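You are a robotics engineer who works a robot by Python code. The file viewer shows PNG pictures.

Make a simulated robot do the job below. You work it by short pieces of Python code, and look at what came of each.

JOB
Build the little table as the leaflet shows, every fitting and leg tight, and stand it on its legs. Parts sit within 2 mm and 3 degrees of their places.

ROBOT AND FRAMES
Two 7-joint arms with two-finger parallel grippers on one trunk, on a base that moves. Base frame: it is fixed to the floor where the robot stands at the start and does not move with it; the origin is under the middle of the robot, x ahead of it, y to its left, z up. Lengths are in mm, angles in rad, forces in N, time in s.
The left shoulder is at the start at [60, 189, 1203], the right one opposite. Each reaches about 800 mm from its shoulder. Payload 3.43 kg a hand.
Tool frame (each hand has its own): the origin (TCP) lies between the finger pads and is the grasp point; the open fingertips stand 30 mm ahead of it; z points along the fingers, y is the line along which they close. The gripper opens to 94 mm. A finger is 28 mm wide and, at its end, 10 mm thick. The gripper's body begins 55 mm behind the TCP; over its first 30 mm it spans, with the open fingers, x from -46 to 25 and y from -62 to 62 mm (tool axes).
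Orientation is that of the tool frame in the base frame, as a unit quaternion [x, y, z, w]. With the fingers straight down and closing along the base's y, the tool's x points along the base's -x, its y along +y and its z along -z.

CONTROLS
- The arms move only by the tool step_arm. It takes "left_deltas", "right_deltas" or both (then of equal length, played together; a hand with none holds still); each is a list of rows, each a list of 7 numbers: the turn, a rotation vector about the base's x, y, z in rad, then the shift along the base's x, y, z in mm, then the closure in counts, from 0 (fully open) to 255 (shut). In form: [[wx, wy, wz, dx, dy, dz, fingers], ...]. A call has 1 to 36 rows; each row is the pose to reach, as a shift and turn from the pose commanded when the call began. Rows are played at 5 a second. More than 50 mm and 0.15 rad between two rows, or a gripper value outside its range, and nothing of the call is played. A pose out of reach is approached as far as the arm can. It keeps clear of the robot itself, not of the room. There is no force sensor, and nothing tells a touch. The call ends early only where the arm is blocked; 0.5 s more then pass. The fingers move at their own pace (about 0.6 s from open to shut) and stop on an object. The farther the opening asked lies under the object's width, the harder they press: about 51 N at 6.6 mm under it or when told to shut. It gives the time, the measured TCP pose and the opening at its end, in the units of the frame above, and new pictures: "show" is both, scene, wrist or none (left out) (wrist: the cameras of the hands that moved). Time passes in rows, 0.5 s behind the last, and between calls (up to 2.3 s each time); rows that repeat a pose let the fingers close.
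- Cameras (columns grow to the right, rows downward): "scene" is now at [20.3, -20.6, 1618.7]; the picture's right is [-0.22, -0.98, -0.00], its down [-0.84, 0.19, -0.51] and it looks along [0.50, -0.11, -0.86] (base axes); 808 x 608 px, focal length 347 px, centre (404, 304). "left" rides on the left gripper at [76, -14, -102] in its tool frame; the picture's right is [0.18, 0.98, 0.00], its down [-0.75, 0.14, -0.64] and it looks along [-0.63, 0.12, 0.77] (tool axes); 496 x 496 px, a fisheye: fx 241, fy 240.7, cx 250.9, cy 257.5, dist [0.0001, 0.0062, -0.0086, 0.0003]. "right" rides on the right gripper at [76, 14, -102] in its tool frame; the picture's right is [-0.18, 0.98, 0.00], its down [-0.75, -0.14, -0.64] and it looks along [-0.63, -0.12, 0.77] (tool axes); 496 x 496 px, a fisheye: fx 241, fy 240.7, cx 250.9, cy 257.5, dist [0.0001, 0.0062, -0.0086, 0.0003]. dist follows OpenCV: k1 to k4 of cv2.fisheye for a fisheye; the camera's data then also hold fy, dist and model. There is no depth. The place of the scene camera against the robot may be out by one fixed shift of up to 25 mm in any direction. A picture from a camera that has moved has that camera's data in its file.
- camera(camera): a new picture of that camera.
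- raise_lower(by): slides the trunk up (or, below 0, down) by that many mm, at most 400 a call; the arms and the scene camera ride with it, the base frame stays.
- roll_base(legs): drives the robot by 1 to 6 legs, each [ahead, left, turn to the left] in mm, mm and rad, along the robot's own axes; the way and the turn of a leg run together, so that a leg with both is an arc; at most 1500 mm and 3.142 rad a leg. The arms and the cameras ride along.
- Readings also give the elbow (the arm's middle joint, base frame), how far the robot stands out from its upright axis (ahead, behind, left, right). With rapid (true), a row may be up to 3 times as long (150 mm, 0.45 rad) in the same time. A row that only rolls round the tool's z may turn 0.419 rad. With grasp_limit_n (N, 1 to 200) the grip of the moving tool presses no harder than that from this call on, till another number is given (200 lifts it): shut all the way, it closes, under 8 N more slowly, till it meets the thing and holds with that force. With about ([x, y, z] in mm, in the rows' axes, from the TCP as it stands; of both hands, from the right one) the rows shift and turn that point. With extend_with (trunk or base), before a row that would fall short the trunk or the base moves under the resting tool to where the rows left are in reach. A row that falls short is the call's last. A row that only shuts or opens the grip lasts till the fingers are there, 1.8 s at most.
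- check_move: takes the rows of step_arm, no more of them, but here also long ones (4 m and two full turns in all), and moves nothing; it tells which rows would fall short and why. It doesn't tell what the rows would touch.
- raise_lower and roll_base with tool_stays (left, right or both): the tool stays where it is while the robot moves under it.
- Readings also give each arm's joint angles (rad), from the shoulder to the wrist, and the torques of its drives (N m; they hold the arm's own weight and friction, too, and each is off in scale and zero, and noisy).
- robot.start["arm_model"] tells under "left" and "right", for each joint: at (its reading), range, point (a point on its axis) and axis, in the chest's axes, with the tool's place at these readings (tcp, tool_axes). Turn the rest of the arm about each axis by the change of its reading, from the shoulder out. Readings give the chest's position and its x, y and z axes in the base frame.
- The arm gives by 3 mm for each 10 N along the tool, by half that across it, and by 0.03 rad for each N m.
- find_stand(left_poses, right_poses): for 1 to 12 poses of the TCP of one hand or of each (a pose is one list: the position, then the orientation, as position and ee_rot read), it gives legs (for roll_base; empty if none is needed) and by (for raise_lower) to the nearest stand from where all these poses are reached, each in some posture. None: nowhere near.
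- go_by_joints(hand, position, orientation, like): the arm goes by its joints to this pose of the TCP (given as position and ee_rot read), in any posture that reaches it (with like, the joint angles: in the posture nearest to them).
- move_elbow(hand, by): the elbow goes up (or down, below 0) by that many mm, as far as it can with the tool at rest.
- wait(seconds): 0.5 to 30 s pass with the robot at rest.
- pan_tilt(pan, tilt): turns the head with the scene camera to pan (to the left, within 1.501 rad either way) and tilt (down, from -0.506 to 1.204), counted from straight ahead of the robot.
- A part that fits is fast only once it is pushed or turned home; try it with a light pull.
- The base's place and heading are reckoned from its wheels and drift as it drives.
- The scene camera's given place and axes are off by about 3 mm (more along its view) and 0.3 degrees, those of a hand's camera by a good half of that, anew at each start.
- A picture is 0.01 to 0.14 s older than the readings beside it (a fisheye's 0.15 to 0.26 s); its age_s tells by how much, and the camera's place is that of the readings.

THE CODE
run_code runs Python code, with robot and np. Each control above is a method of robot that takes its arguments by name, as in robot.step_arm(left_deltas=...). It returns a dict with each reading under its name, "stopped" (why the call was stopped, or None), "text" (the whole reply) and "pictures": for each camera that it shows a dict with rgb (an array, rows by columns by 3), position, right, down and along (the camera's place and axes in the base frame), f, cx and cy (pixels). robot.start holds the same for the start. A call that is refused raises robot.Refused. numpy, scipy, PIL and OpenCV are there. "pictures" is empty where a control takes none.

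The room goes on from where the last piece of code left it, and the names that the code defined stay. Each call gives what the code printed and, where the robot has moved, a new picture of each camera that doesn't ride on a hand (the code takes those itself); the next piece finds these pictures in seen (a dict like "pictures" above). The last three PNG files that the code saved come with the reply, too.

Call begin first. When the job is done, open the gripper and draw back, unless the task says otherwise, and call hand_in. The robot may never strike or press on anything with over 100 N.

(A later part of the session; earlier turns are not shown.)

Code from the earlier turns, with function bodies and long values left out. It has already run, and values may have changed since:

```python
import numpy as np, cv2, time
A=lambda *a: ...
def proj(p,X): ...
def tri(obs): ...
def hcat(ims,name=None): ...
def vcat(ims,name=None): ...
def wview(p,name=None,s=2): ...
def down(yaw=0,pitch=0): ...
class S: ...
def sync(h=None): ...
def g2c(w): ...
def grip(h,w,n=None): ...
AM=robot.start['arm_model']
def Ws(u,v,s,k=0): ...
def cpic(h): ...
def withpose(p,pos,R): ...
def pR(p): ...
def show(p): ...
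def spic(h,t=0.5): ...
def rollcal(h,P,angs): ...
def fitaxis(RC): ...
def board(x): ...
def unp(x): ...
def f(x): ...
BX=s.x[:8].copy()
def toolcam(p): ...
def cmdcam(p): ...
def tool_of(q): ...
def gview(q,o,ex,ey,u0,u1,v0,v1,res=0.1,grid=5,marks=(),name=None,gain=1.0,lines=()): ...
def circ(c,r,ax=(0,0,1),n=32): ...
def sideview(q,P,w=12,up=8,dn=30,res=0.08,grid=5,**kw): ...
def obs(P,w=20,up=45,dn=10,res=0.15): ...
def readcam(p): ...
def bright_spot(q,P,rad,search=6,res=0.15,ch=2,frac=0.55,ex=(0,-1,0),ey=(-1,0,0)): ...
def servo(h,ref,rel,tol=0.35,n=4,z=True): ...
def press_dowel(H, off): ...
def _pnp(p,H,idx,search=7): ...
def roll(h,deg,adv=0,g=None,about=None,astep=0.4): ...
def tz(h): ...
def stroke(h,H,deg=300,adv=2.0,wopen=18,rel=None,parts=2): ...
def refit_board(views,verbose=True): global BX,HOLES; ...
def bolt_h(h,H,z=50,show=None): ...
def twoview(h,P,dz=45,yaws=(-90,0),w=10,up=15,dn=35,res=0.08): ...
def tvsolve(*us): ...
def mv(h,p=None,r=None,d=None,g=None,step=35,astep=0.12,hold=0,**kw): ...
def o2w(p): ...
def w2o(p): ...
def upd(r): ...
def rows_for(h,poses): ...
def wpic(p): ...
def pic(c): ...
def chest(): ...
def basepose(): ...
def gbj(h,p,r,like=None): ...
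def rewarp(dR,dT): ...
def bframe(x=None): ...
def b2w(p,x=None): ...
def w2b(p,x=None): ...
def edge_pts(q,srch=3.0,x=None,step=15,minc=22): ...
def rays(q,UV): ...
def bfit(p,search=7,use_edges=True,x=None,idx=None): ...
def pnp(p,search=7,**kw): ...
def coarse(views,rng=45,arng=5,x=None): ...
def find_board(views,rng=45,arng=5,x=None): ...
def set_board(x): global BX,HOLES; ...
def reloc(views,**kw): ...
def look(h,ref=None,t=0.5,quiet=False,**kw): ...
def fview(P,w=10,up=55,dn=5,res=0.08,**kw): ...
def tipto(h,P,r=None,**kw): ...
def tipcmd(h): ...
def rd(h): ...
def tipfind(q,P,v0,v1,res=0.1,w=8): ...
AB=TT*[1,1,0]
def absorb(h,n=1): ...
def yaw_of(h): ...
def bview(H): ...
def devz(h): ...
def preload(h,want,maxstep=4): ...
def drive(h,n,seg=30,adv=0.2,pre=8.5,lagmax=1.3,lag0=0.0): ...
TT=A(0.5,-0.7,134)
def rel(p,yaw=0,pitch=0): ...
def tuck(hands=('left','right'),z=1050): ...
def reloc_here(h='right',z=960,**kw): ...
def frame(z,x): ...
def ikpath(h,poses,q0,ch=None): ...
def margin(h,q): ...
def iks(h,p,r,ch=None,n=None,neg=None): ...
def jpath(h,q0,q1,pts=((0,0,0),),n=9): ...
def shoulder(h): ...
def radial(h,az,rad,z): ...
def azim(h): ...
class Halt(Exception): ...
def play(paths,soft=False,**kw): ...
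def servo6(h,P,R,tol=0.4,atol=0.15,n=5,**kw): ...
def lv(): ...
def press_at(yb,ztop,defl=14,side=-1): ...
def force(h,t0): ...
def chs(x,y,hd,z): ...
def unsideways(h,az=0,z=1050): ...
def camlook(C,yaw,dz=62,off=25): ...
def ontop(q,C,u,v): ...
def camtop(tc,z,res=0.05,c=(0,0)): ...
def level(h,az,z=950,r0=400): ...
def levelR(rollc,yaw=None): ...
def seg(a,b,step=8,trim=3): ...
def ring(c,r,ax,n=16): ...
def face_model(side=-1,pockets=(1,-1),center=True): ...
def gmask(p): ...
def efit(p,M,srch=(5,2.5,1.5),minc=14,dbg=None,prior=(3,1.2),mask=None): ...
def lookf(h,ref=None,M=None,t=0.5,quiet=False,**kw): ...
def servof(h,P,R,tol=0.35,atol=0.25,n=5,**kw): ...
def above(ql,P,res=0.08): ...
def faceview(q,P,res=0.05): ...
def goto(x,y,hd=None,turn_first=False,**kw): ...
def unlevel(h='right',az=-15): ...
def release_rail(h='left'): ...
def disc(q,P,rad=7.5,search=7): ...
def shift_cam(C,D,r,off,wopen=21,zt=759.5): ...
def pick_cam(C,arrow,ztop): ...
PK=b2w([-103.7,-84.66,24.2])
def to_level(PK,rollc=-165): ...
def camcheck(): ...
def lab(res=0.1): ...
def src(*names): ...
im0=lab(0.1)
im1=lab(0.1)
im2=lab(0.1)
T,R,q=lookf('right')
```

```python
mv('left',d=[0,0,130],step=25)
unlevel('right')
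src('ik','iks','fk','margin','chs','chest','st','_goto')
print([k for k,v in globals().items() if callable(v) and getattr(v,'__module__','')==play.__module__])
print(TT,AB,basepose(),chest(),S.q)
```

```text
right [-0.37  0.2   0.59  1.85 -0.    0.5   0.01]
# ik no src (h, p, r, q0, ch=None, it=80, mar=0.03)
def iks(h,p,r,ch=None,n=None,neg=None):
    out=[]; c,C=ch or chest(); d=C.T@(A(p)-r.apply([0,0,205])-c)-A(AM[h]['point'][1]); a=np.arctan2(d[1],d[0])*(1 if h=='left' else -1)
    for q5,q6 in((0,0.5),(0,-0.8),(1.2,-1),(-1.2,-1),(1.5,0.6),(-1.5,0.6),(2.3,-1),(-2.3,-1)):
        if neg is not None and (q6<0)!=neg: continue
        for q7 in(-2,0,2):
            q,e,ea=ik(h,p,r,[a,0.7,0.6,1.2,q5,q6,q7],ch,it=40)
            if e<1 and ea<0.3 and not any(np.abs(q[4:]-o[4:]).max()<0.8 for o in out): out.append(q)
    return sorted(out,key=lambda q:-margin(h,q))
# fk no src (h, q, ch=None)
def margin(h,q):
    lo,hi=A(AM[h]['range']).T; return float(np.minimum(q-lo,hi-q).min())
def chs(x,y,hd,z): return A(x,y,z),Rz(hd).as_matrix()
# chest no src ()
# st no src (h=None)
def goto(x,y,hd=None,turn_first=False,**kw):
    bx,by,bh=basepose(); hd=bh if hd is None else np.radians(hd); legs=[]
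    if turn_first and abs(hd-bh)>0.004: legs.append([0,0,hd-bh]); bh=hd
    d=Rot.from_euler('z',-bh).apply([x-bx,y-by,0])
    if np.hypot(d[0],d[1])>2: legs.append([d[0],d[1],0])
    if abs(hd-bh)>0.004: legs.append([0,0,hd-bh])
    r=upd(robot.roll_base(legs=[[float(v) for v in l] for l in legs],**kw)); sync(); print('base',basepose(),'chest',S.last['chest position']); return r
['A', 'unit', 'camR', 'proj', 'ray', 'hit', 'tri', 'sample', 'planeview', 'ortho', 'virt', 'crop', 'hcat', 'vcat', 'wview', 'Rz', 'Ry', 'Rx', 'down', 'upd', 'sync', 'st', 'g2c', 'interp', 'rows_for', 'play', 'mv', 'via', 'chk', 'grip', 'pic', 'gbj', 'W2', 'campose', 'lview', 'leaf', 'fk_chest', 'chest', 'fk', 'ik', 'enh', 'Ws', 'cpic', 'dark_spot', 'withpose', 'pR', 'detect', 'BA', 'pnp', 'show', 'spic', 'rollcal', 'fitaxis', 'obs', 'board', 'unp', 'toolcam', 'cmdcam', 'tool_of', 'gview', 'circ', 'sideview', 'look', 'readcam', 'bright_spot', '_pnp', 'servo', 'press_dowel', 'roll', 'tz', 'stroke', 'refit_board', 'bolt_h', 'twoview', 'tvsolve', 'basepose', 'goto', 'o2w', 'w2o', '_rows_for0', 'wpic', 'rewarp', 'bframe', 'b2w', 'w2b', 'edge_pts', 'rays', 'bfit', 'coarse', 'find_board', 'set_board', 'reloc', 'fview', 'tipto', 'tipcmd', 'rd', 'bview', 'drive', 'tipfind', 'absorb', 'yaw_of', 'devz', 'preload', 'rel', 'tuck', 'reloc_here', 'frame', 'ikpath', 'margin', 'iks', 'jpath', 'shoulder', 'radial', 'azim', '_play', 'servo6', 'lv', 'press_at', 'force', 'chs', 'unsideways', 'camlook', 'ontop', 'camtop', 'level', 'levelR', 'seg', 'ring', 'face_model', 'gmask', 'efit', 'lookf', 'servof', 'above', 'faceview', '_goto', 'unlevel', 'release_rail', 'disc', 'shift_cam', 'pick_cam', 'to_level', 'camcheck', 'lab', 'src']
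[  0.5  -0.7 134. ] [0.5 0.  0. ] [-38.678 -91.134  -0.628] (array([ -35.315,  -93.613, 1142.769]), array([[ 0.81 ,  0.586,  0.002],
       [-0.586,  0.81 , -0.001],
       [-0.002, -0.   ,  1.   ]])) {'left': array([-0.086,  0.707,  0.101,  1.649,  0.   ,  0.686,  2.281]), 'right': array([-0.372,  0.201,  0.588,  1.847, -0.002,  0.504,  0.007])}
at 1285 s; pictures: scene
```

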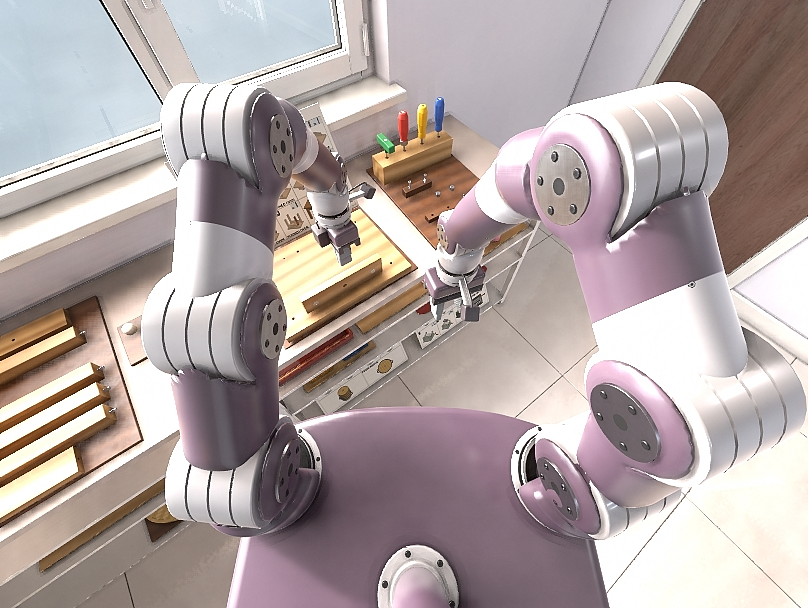

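```python
print(A(AM['right']['range']).T, A(AM['left']['range']).T)
def best(h,P,R,ch,neg=None,n=6):
    o=iks(h,P,R,ch,neg=neg)
    if not o: return -1,None
    lo,hi=A(AM[h]['range']).T; ms=[np.minimum(q-lo,hi-q)[:n].min() for q in o]; k=int(np.argmax(ms)); return ms[k],o[k]
PKs=[b2w([-103.7,y,24.2]) for y in(84.66,-84.66)]
t0=time.time()
for st_ in [(-39,-91,-36,1143),(-80,-91,-36,1143),(-120,-91,-45,1143),(-80,-120,-50,1143),(-100,-60,-55,1143),(-60,-60,-60,1143),(-60,-120,-70,1143),(-100,-120,-60,1100)]:
    ch=chs(*st_); out=[]
    for P in PKs:
        for dx in(-140,-190):
            m,q=best('right',P+A(dx,0,0),levelR(0),ch,neg=True); out.append(m)
    for yb in(62,-105):
        for yaw in(-90,90):
            m,q=best('left',b2w([-94.56,yb,68]),down(yaw,0),ch,n=7); out.append(m)
    print(st_,np.round(out,2),round(time.time()-t0))
```

```text
[[-2.251 -0.314 -0.454  0.035 -2.862 -2.007 -3.002]
 [ 2.251  2.705  1.658  2.566  2.862  0.96   3.002]] [[-2.251 -0.314 -0.454  0.035 -2.862 -2.007 -3.002]
 [ 2.251  2.705  1.658  2.566  2.862  0.96   3.002]]
(-39, -91, -36, 1143) [0.37 0.27 0.3  0.19 0.45 0.44 0.11 0.1 ] 6
(-80, -91, -36, 1143) [ 0.46  0.35  0.4   0.28  0.35  0.34 -1.   -1.  ] 13
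(-120, -91, -45, 1143) [ 0.63  0.49  0.6   0.46  0.32  0.31 -1.   -1.  ] 20
(-80, -120, -50, 1143) [0.58 0.45 0.52 0.38 0.49 0.48 0.24 0.23] 26
(-100, -60, -55, 1143) [0.63 0.48 0.66 0.51 0.41 0.4  0.1  0.09] 32
(-60, -60, -60, 1143) [0.54 0.4  0.59 0.46 0.54 0.52 0.26 0.25] 38
(-60, -120, -70, 1143) [0.63 0.49 0.63 0.49 0.63 0.62 0.45 0.44] 45
(-100, -120, -60, 1100) [0.68 0.54 0.65 0.5  0.43 0.42 0.23 0.22] 51
at 1285 s; pictures: none, as the robot has not moved
```

```python
grip('right',52)
upd(robot.raise_lower(by=1240-chest()[0][2])); sync(); tuck()
print(S.q)
goto(70,-565,70); goto(124,-565,70)
vs=reloc_here('right',980)
```

```text
{'left': array([ 0.037,  0.332,  0.293,  2.173,  0.   ,  0.346, -0.037]), 'right': array([ 0.047,  0.119,  0.66 ,  1.948,  0.017,  0.414, -0.058])}
base [  68.688 -562.206    1.332] chest [30.4, -549.7, 1239.4]
base [ 121.706 -562.079    1.214] chest [88.3, -554.4, 1240.2]
coarse [  2.62   9.   -10.    -1.5 ]
[[-0.13 -0.58 -0.05  0.07  5.   71.  ]
 [-0.28 -0.51  2.04  0.06  4.   59.  ]]
drift [  8.79 -10.55   0.99  -1.44] base [ 120.22  -563.312    1.241]
at 1307 s; pictures: scene
```

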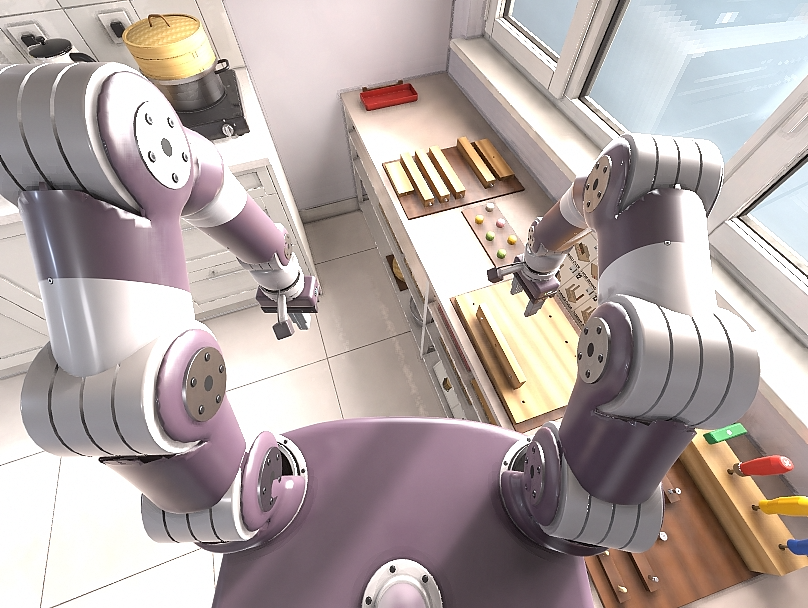

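```python
RH=A(812,-685.2,947)
mv('right',[700,-560,1020],down(0,0))
twoview('right',RH,dz=50,yaws=(-90,0),w=22,up=10,dn=130,res=0.18)
hcat([gview(v,RH+A(0,0,-8),[0,-1,0],[-1,0,0],-25,25,-25,25,0.1) for v in S.tv[2]],'b.png'); print(S.q['right'])
```

```text
[ 1.48   0.874  0.335  1.127 -0.003  0.806 -0.237]
at 1316 s; pictures: scene, a.png, b.png
```

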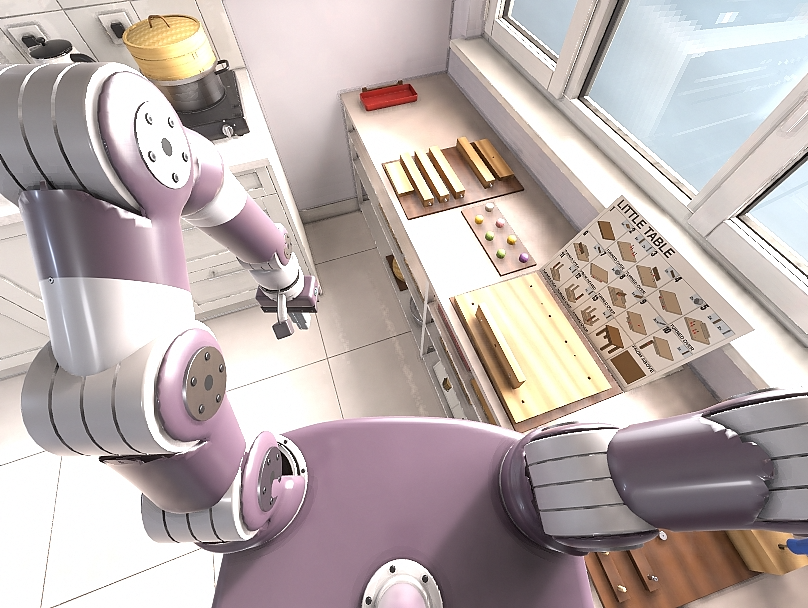

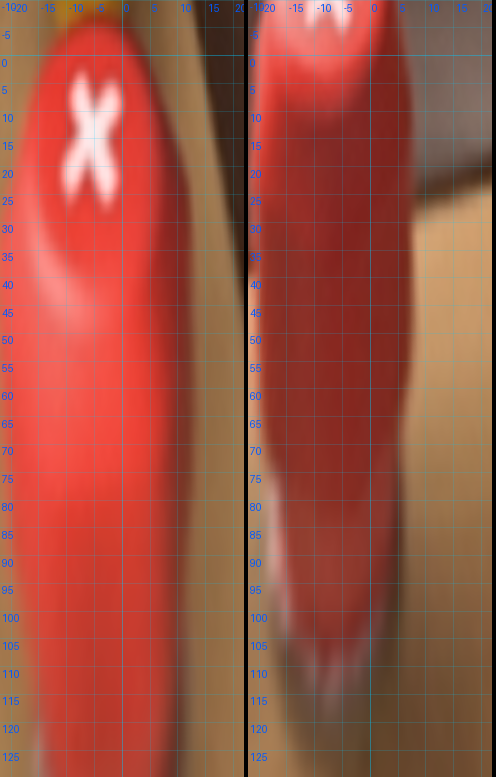

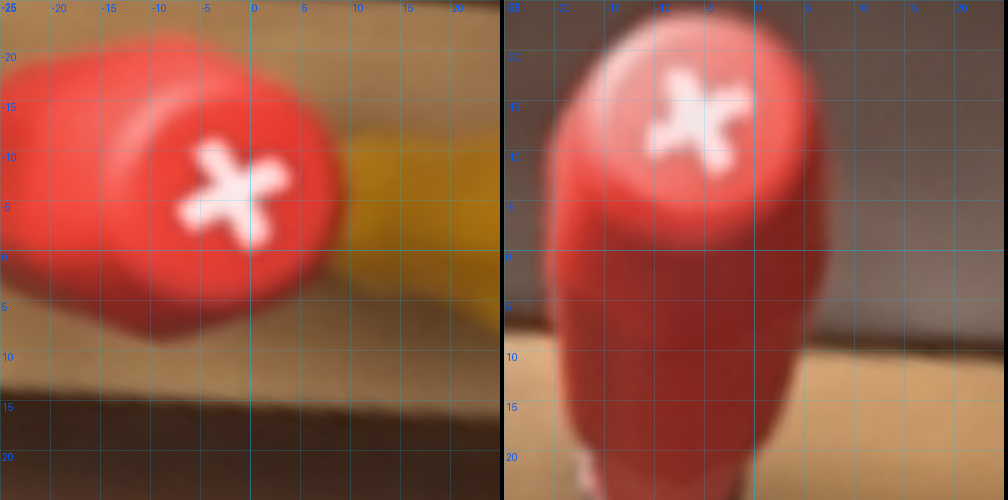

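```python
C=tvsolve(-4.7,-7.3); print(C)
v1,v2=S.tv[2]
X,e=tri([(v1,proj(v1,RH+A(5.7,1.5,-8))),(v2,proj(v2,RH+A(12.8,5.5,-8)))]); print(X,e)
mv('right',A(C[0],C[1],1000)); roll('right',-112,astep=0.3); print(yaw_of('right'),S.q['right'])
mv('right',A(C[0],C[1],985)); q=cmdcam(spic('right')); im,r=sideview(q,C,22,10,130,0.18)
hcat([im,wview(q,s=1.5)],'a.png')
```

```text
[ 818.143 -679.065  947.   ]
[ 818.545 -678.772  950.166] [0.21, 0.21]
112.0 [ 1.466  0.887  0.326  1.103  0.     0.826 -2.183]
at 1320 s; pictures: scene, a.png
```

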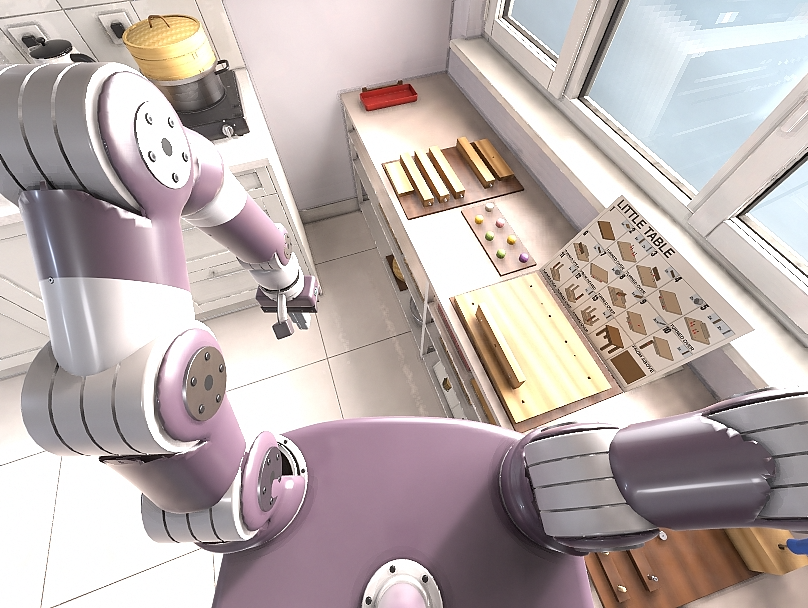

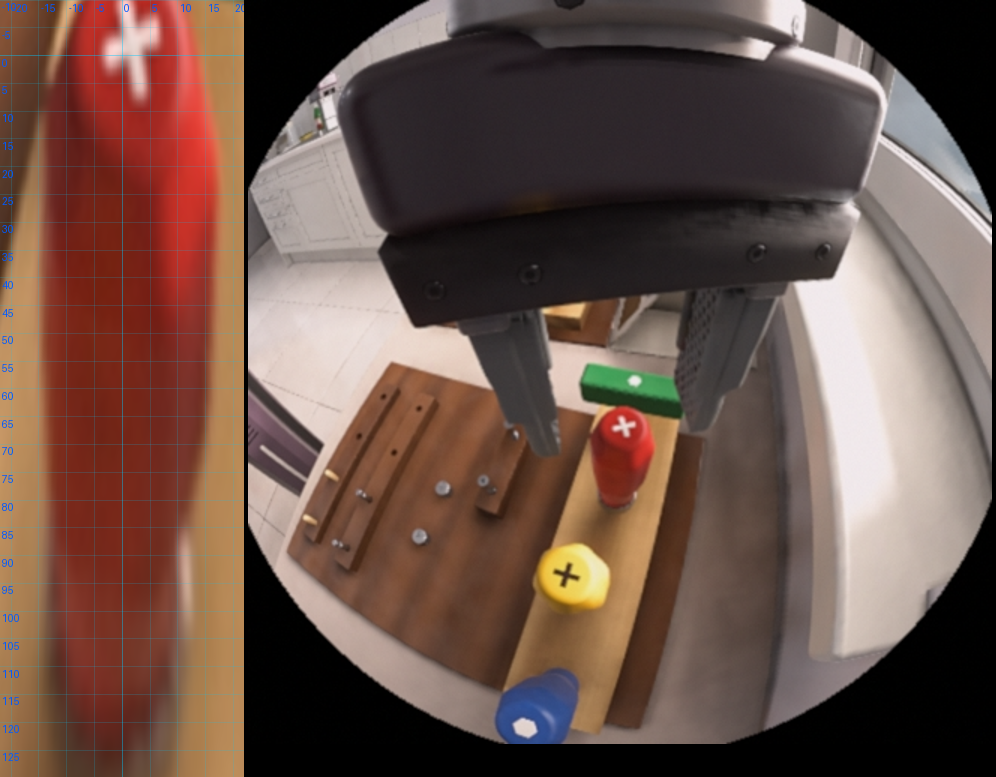

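```python
RH=A(C[0],C[1],950)
mv('right',A(C[0],C[1],915),step=15); mv('right',A(C[0],C[1],899),step=5); print(rd('right'))
w=grip('right',0,200); print(w,rd('right'))
mv('right',d=[0,0,30],step=8); print(rd('right')); mv('right',d=[0,0,105],step=20); print(rd('right'),S.w)
mv('right',[700,-600,1040]); roll('right',112,astep=0.3)
p=spic('right'); tc=toolcam(p)
hcat([wview(p,s=1.5),gview(tc,[0,0,0],[0,-1,0],[0,0,1],-20,20,20,160,0.19)],'a.png')
```

```text
dev(tool) [-0.3  4.1  0.1] tq7 0.12 lag 0.2 q7 -2.18
27.1 dev(tool) [0.1 6.2 0.6] tq7 0.11 lag 0.0 q7 -2.18
dev(tool) [0.2 4.3 0.3] tq7 0.07 lag 0.0 q7 -2.17
dev(tool) [ 0.3  4.  -0.6] tq7 0.03 lag -0.2 q7 -2.18 {'left': 0.0, 'right': 27.0}
at 1331 s; pictures: scene, a.png
```

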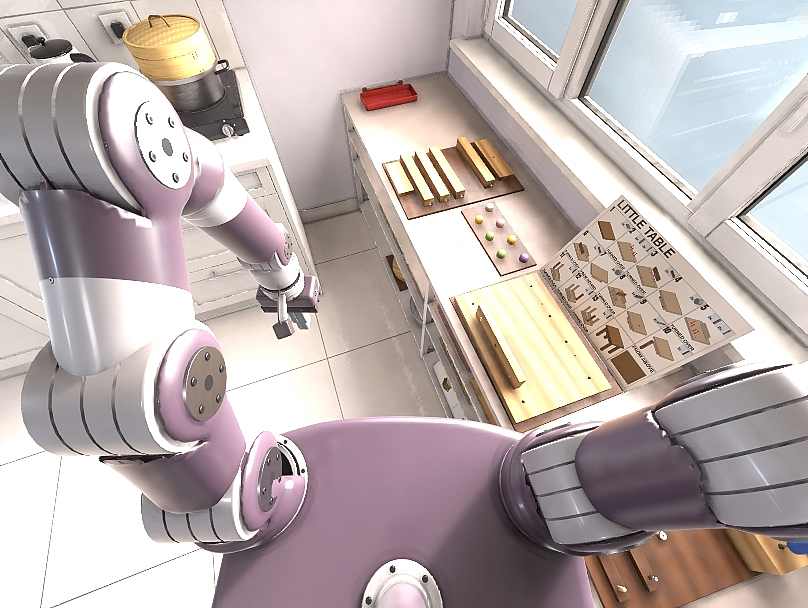

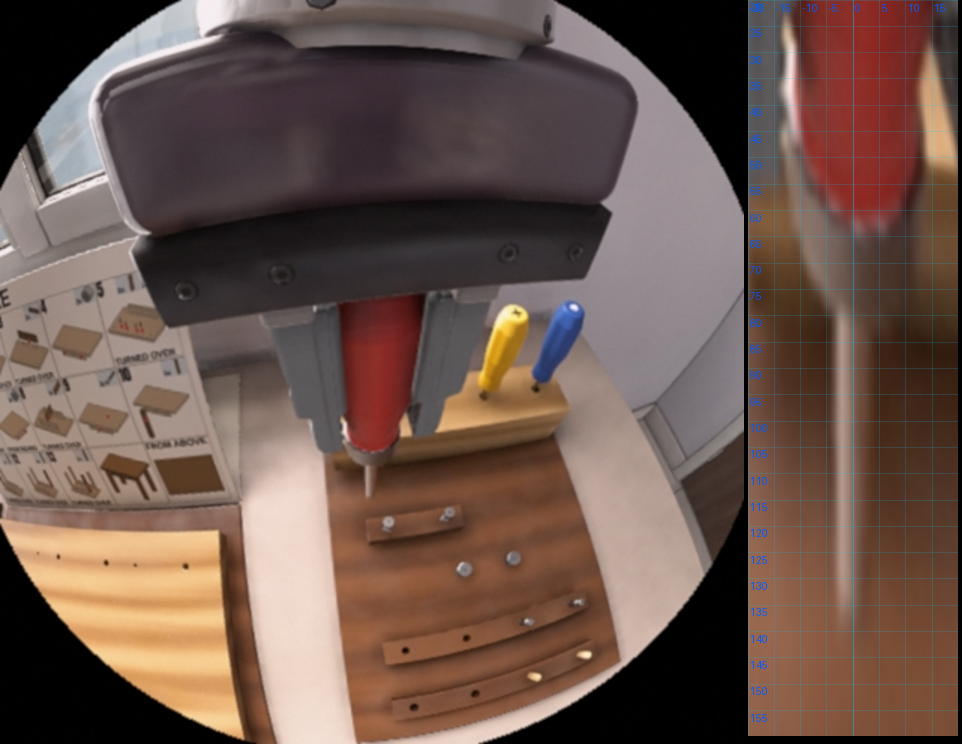

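```python
tuck()
goto(70,-565,70); goto(-70,-110,-60)
vs=reloc_here('left',960)
upd(robot.raise_lower(by=1135-chest()[0][2])); sync(); print(S.cp,S.q,chest()[0])
```

```text
base [  68.278 -564.001    1.213] chest [36.3, -554.2, 1240.9]
base [ -68.417 -117.422   -1.198] chest [-79.7, -99.7, 1240.3]
coarse [2.21 0.   6.   0.5 ]
[[ 0.6  -0.17 -1.72  0.34  5.   75.  ]
 [ 0.78  0.28 -2.32  0.32  5.   49.  ]]
drift [ 0.69  6.06 -2.02  0.83] base [ -67.15  -114.012   -1.124]
{'left': array([ 532.812, -239.786,  855.192]), 'right': array([ -86.588, -520.792,  944.292])} {'left': array([ 0.738,  0.81 ,  0.258,  1.649, -0.093,  0.34 ,  0.457]), 'right': array([ 0.024,  0.117,  0.665,  1.937, -0.005,  0.422, -0.021])} [ -65.135 -112.44  1135.792]
at 1352 s; pictures: scene
```

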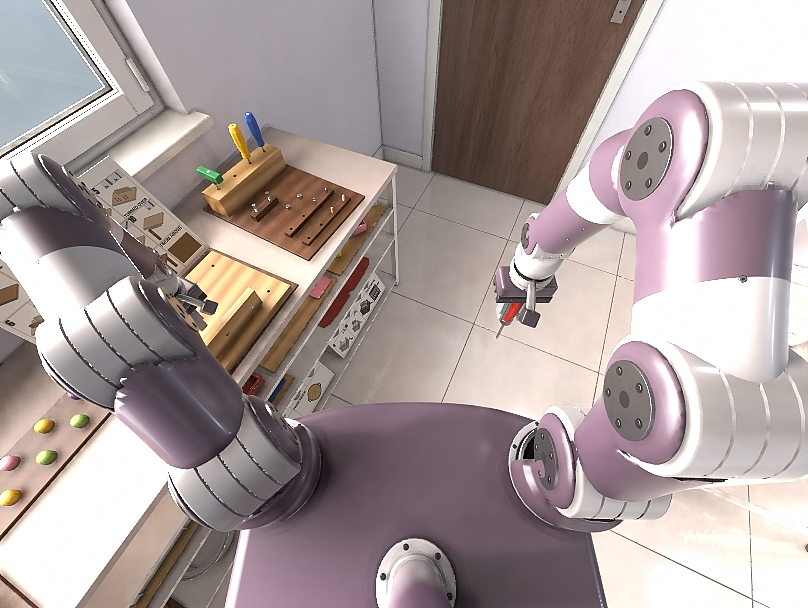

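```python
mv('left',d=[0,0,70],step=20)
mv('left',b2w([-94.56,-105,130]),down(-90,0),astep=0.14,g=g2c(45)); print(S.q['left'])
mv('right',radial('right',-45,380,950),down(-45,0)); 
level('right',-10,950,380)
PK=b2w([-103.7,-84.66,24.2]); TT=A(0,0,138)
tipto('right',PK+A(-70,0,60),levelR(0)); print(S.q['right'])
tipto('right',PK+A(-25,0,15),levelR(0),step=15); print(S.q['right'])
Tl,Rl,ql=look('left'); 
hcat([wview(ql,s=1.5),gview(ql,PK+A(-25,0,15),[0,-1,0],[-1,0,0],-15,15,-15,50,0.09)],'a.png')
```

```text
[ 0.471  0.796  0.18   1.531 -0.007  0.635 -0.913]
right [-0.96  0.26  1.22  1.62  0.01 -1.36  0.  ]
[-0.812  0.826  1.192  1.086 -0.311 -1.532  0.01 ]
[-0.85   1.114  1.025  0.846 -0.276 -1.421  0.042]
left n 5 36 res 0.06 rel [ 492.42 -356.77  904.63] true-cmd [ 1.26  2.35 -0.56] rot [ 0.25 -0.07  0.09] read-cmd [ 0.6  0.3 -1.2] w 45.3
at 1369 s; pictures: scene, a.png
```

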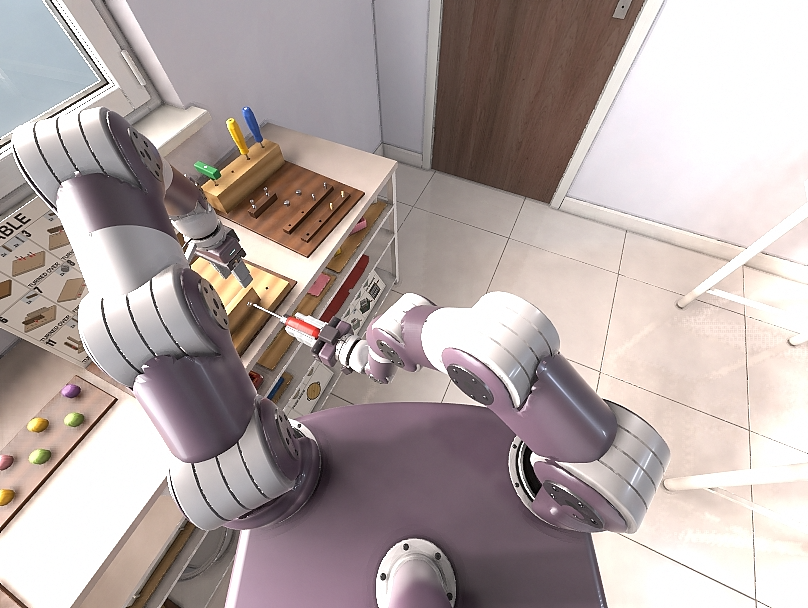

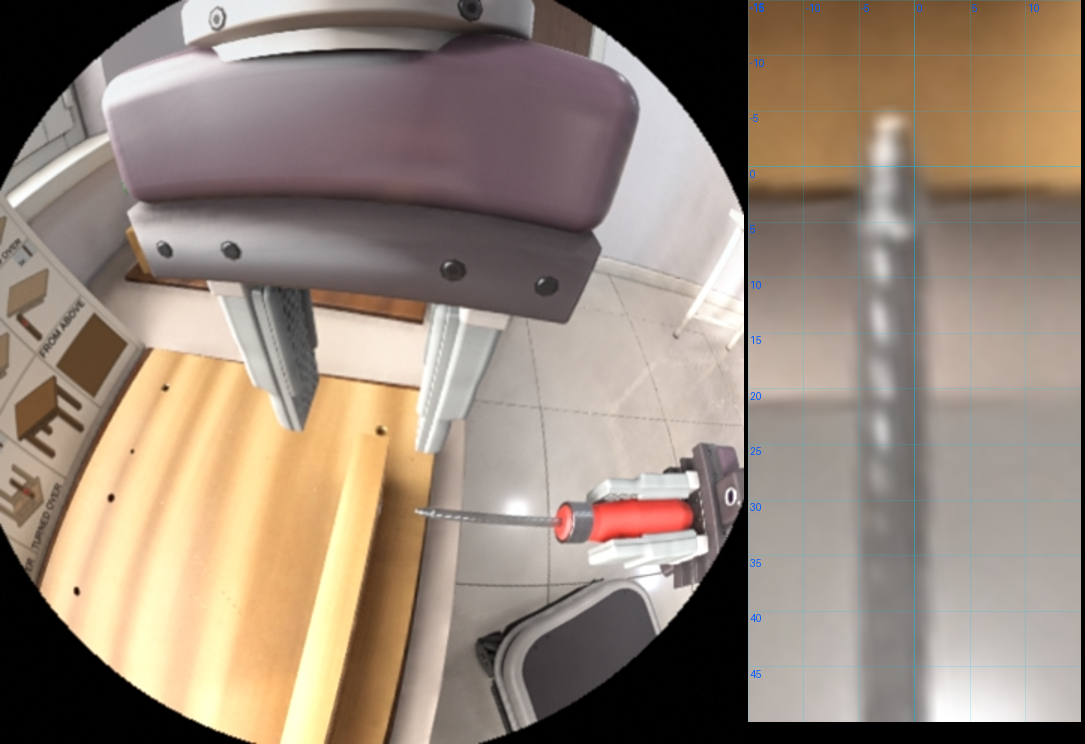

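```python
G=b2w([-94.56,-105,65])
mv('left',G+A(0,0,32)-A(1.2,2.3,-0.5),step=15); servo6('left',G+A(0,0,32),down(-90+BX[3],0),tol=0.4,atol=0.3,n=3)
mv('left',d=[0,0,-32],step=10); T,R,q=look('left',G); print(grip('left',0,200)); T,R,ql=look('left',G)
tipto('right',PK+A(-15,0,0),levelR(0),step=10)
ims=[];ims2=[]
for rl in(90,0,-90,-160):
    roll('right',rl-np.degrees((levelR(0).inv()*S.cr['right']).as_rotvec()[2]),astep=0.3); upd(robot.wait(seconds=0.5)); p=cpic('left'); ql=withpose(p,ql['position'],pR(ql))
    ims.append(gview(ql,PK,[0,-1,0],[-1,0,0],-10,10,-5,60,0.08)); print(rl,rd('right'))
hcat(ims,'a.png'); print(ql['position']-PK)
T,R,q=lookf('right',dbg='b.png')
```

```text
servo6 3 err [ 1.12 -0.94  2.28] [-0.1   0.15  0.02] n 4 34
left n 3 33 res 0.06 rel [ 0.91 -0.41  1.14] true-cmd [ 1.9   2.54 -0.42] rot [ 0.08 -0.05 -0.07] read-cmd [ 1.3 -0.4 -2.2] w 45.3
17.3
left n 3 36 res 0.05 rel [-0.56 -1.32  1.5 ] true-cmd [ 0.43  1.63 -0.06] rot [ 0.09 -0.08 -0.14] read-cmd [ 0.4 -1.1  0.5] w 17.3
90 dev(tool) [ 0.8 -0.6 -1. ] tq7 0.04 lag 0.0 q7 1.61
0 dev(tool) [ 0.4  0.8 -0.5] tq7 0.13 lag 0.3 q7 0.05
-90 dev(tool) [-0.1 -0.  -0.5] tq7 0.06 lag 0.2 q7 -1.51
-160 dev(tool) [-0.3 -0.2 -0.5] tq7 0.10 lag 0.1 q7 -2.73
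[ -6.983  55.497 145.43 ]
right n 83 109 res 0.24 rel [ 330.77 -336.43  801.06] true-cmd [1.75 2.33 1.67] rot [0.32 0.06 0.05] read-cmd [-0.5  0.3 -0.2] w 26.6
at 1387 s; pictures: scene, a.png, b.png
```

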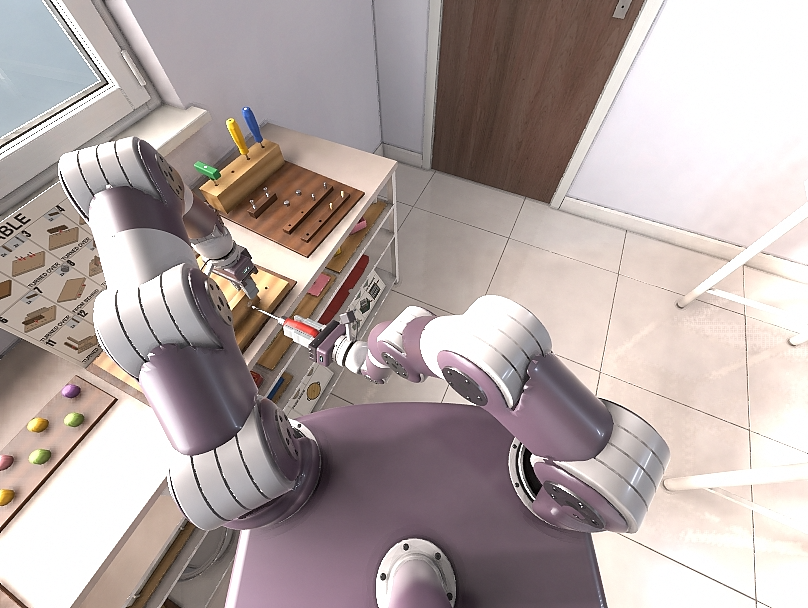

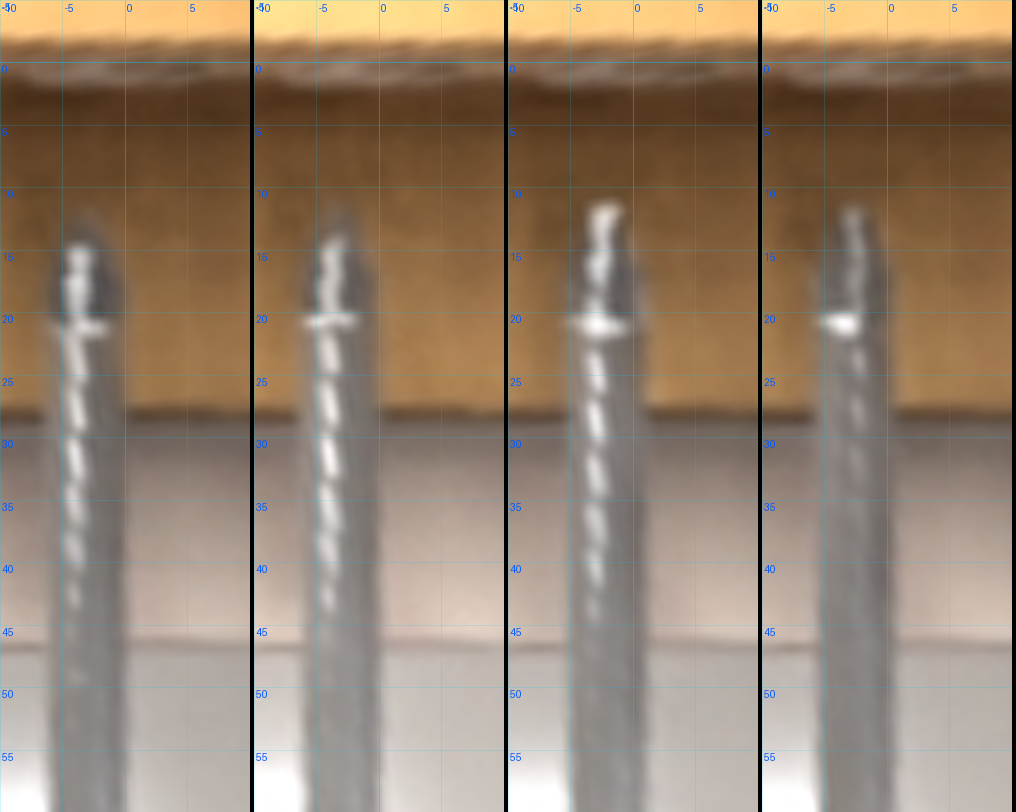

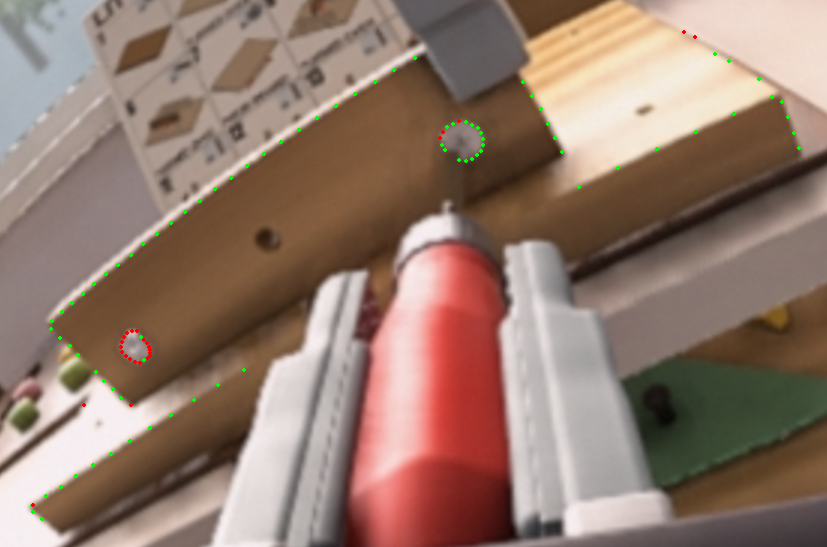

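```python
TT=A(0,0,140); AB=A(0,0,0)
roll('right',70,astep=0.3); mv('right',d=[7.5,-1.9,-1.7],step=4)
def dlook(PK,rc=True):
    Tl,Rl,ql=look('left',quiet=True); im=gview(ql,PK,[0,-1,0],[-1,0,0],-12,12,-8,30,0.06)
    T,R,q=lookf('right',t=0,quiet=True); print('tip',(T+R.apply(TT)-PK).round(2),'n',q['n'],rd('right'),'left',(Tl-S.cp['left']).round(1),S.w)
    return hcat([im,faceview(q,PK+A(-1,0,0),0.05)])
dlook(PK).save('a.png')
```

```text
tip [-3.44  0.57 -0.12] n 38 dev(tool) [-1.5 -0.1 -2.3] tq7 0.04 lag 0.1 q7 -1.51 left [0.5 1.5 0.1] {'left': 17.3, 'right': 26.6}
at 1390 s; pictures: scene, a.png
```

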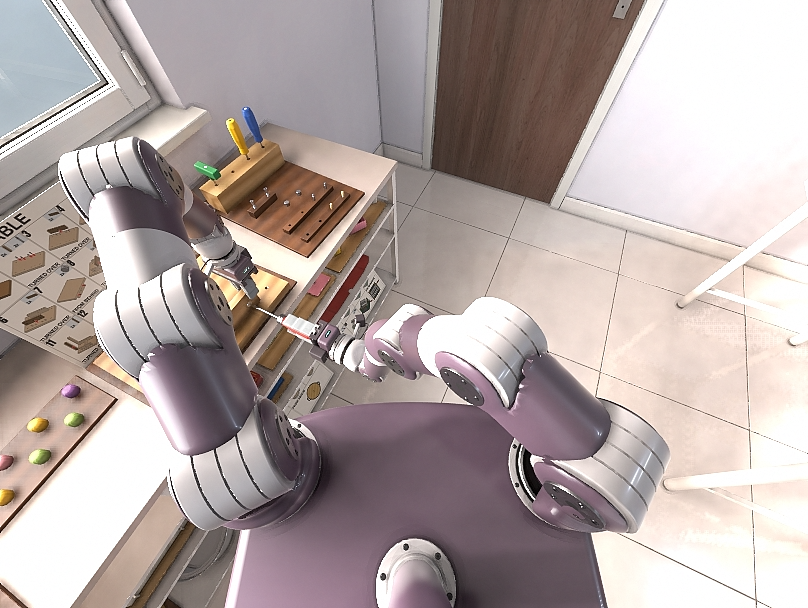

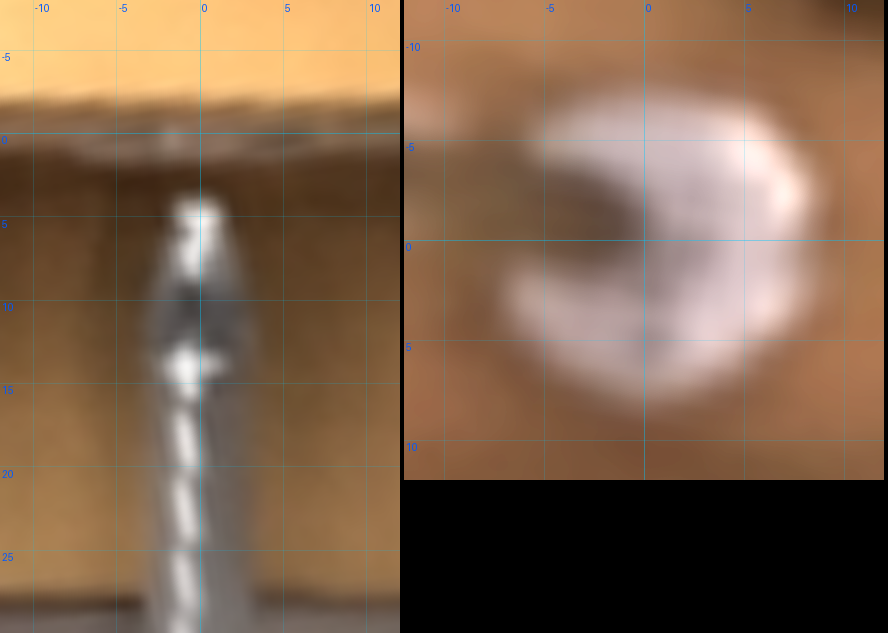

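```python
mv('right',d=[5,0.2,-0.3],step=2); i1=dlook(PK)
mv('right',d=[3,0,0],step=2); i2=dlook(PK)
mv('right',d=[3,0,0],step=2); i3=dlook(PK)
vcat([hcat([i1,i2]),i3],'a.png')
```

```text
tip [ 0.32  0.19 -0.46] n 45 dev(tool) [ 0.2  0.9 -3.2] tq7 0.05 lag 0.1 q7 -1.51 left [0.5 1.5 0.1] {'left': 17.3, 'right': 26.6}
tip [-0.06  0.14 -0.4 ] n 45 dev(tool) [ 0.1  1.2 -5.8] tq7 0.06 lag 0.1 q7 -1.51 left [0.5 1.4 0. ] {'left': 17.3, 'right': 26.6}
tip [-0.13  0.18 -0.4 ] n 45 dev(tool) [-2.1  0.9 -7.8] tq7 0.03 lag 0.2 q7 -1.51 left [0.6 1.4 0.2] {'left': 17.3, 'right': 26.6}
at 1394 s; pictures: scene, a.png
```

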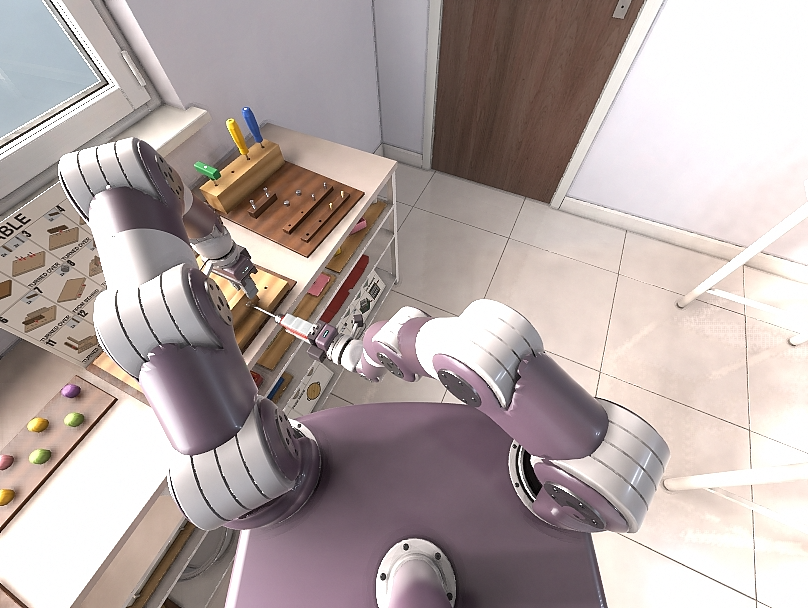

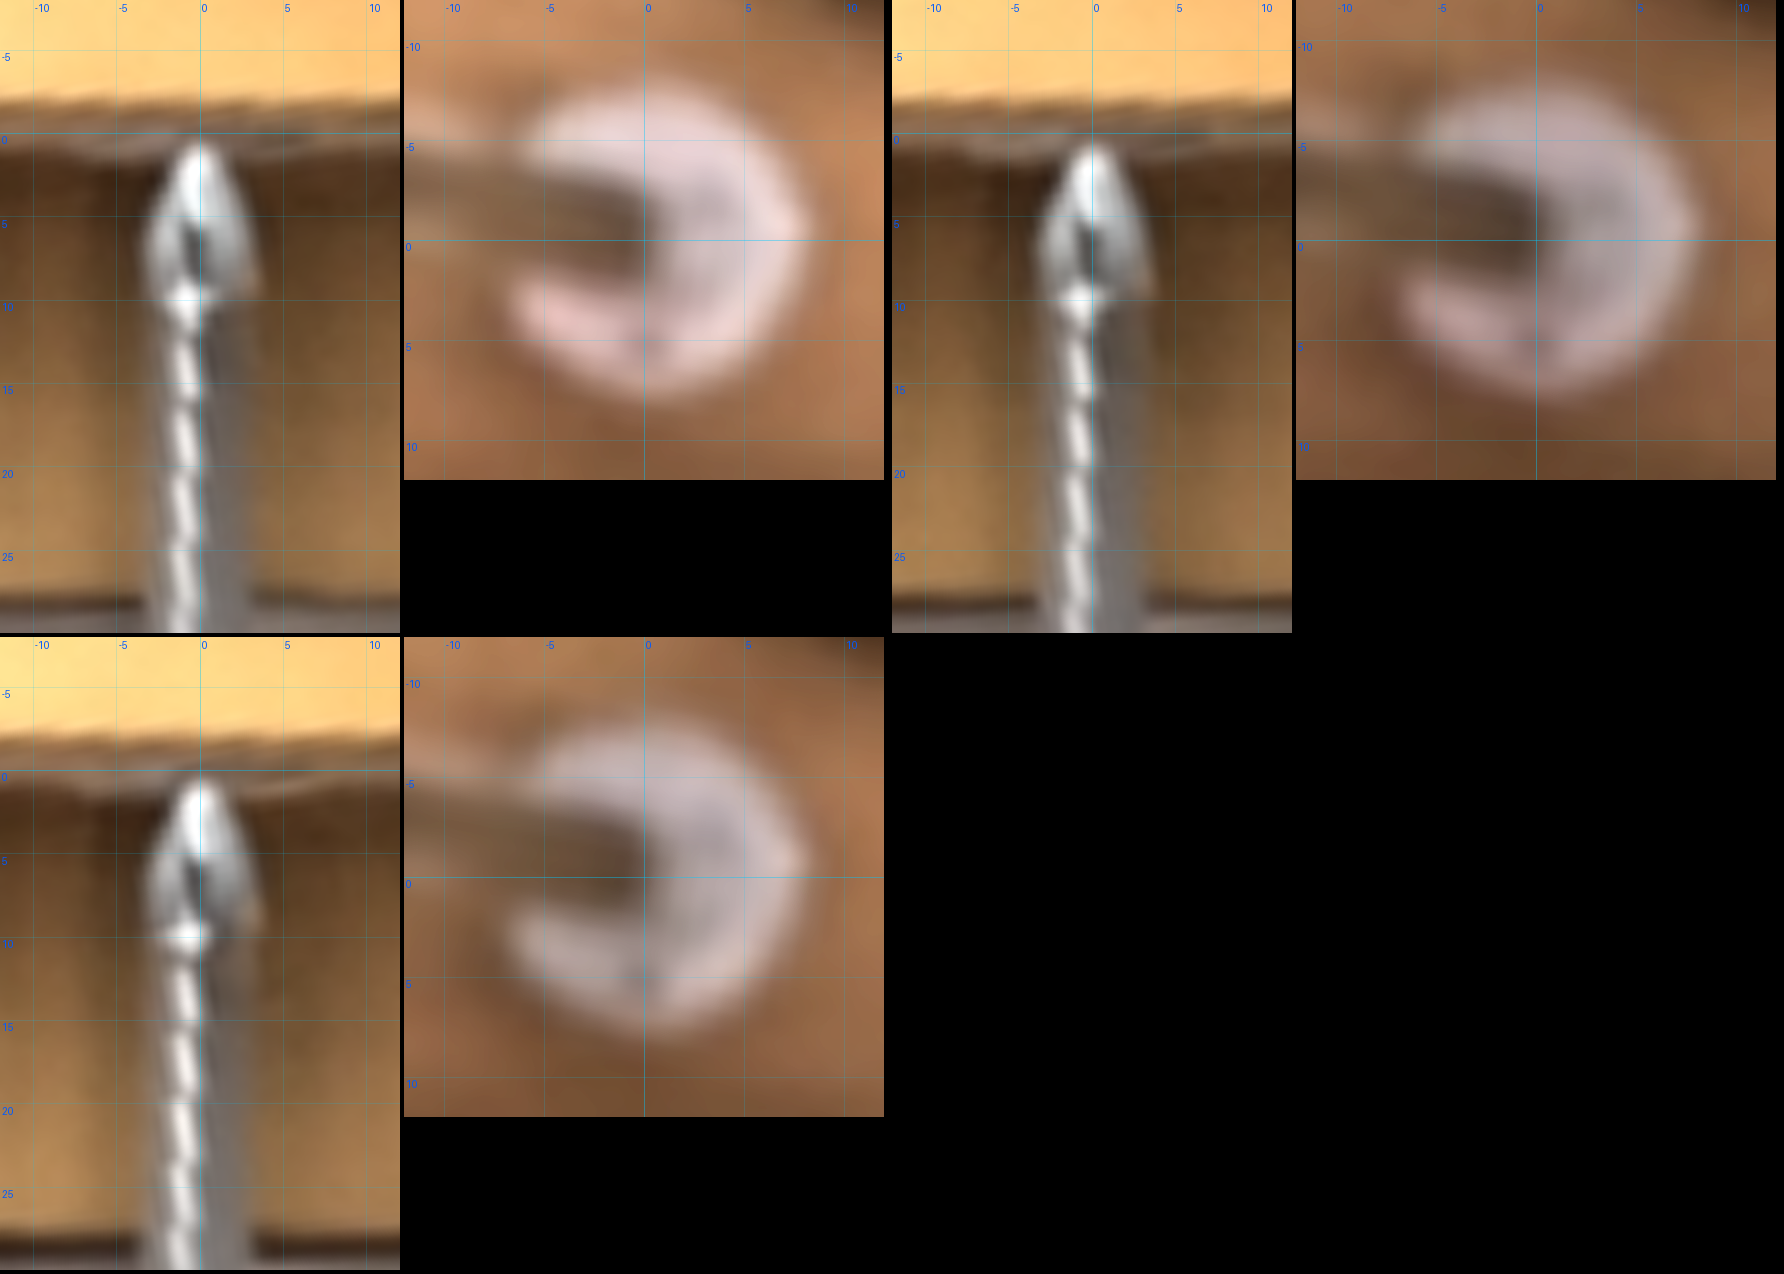

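```python
def camface(PK):
    T,R,q=lookf('right',t=0.5,quiet=True); return faceview(q,PK+A(-1,0,0),0.07)
ims=[]
for i in range(3):
    t=drive('right',1,seg=30,adv=0,pre=8.5,lagmax=1.3); ims.append(camface(PK))
    if t: break
hcat(ims,'a.png'); dlook(PK).save('b.png')
```

```text
dev(tool) [-1.8  1.  -4.7] tq7 0.04 lag -0.1 q7 -0.99 26.6
dev(tool) [ 1.1  0.9 -7. ] tq7 0.08 lag -0.0 q7 -0.46 26.6
dev(tool) [ 1.2  1.6 -8.1] tq7 0.11 lag -0.0 q7 0.05 26.9
tip [1.84 0.23 0.51] n 86 dev(tool) [ 1.   1.6 -8.1] tq7 0.08 lag -0.1 q7 0.05 left [0.6 1.2 0.2] {'left': 17.3, 'right': 26.9}
at 1400 s; pictures: scene, a.png, b.png
```

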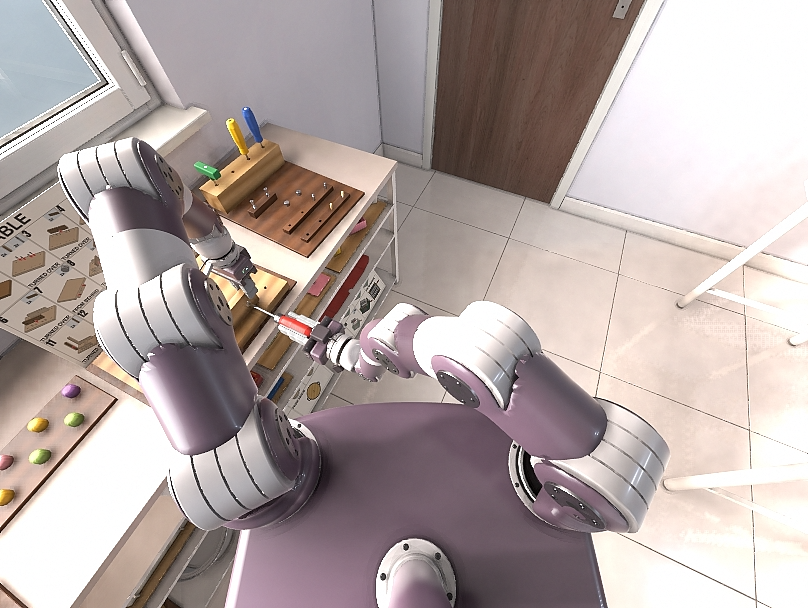

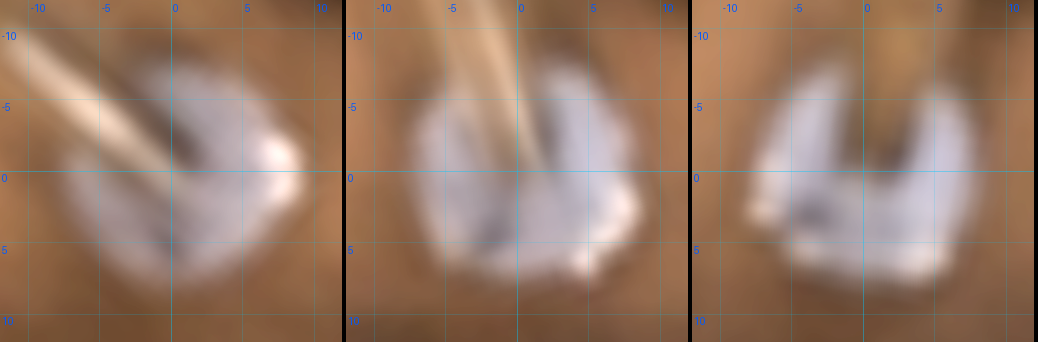

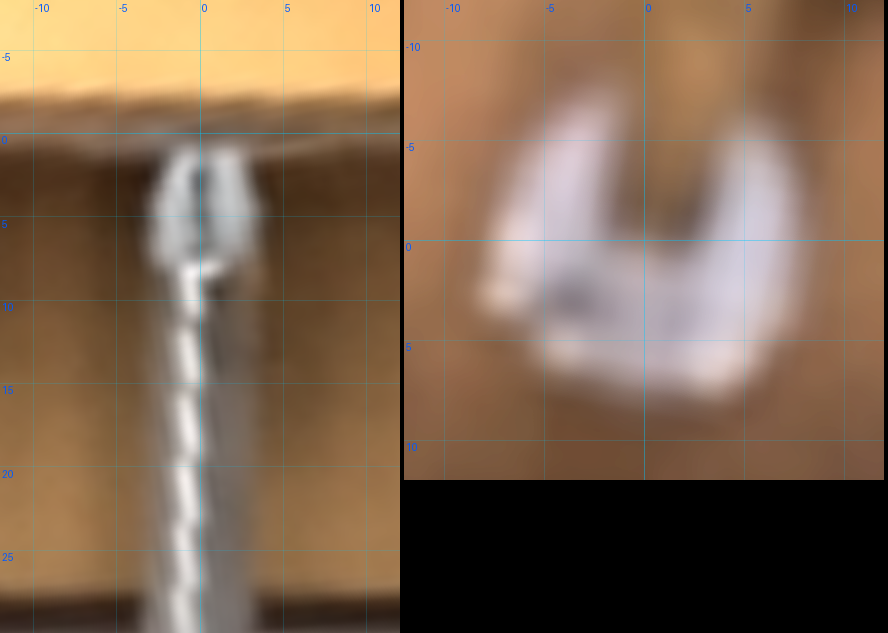

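```python
ims=[]
for i in range(11):
    t=drive('right',1,seg=15,adv=0,pre=8.8,lagmax=1.2)
    if i%2==1 or t: ims.append(camface(PK))
    if t: break
hcat(ims,'a.png')
```

```text
dev(tool) [ 1.6  0.9 -8. ] tq7 0.11 lag 0.1 q7 0.32 26.9
dev(tool) [ 1.8  0.4 -7.9] tq7 0.09 lag 0.1 q7 0.58 26.9
dev(tool) [ 1.2 -0.9 -9.7] tq7 0.12 lag 0.1 q7 0.84 26.9
dev(tool) [ 1.1 -1.1 -8.7] tq7 0.13 lag -0.2 q7 1.09 26.9
dev(tool) [ 0.6 -1.6 -8.7] tq7 0.17 lag 0.0 q7 1.36 27.0
dev(tool) [ 0.1 -1.6 -8.7] tq7 0.09 lag 0.1 q7 1.62 27.0
dev(tool) [-0.2 -1.3 -8.6] tq7 0.12 lag 0.2 q7 1.88 27.0
dev(tool) [-0.6 -1.1 -8.5] tq7 0.66 lag -0.8 q7 2.13 27.0
dev(tool) [-0.8 -2.7 -8.7] tq7 0.10 lag 0.0 q7 2.40 26.7
dev(tool) [-1.1 -2.5 -8.6] tq7 0.02 lag 0.2 q7 2.67 26.7
dev(tool) [-1.8 -2.1 -8.6] tq7 0.08 lag 0.1 q7 2.93 26.7
at 1413 s; pictures: scene, a.png
```

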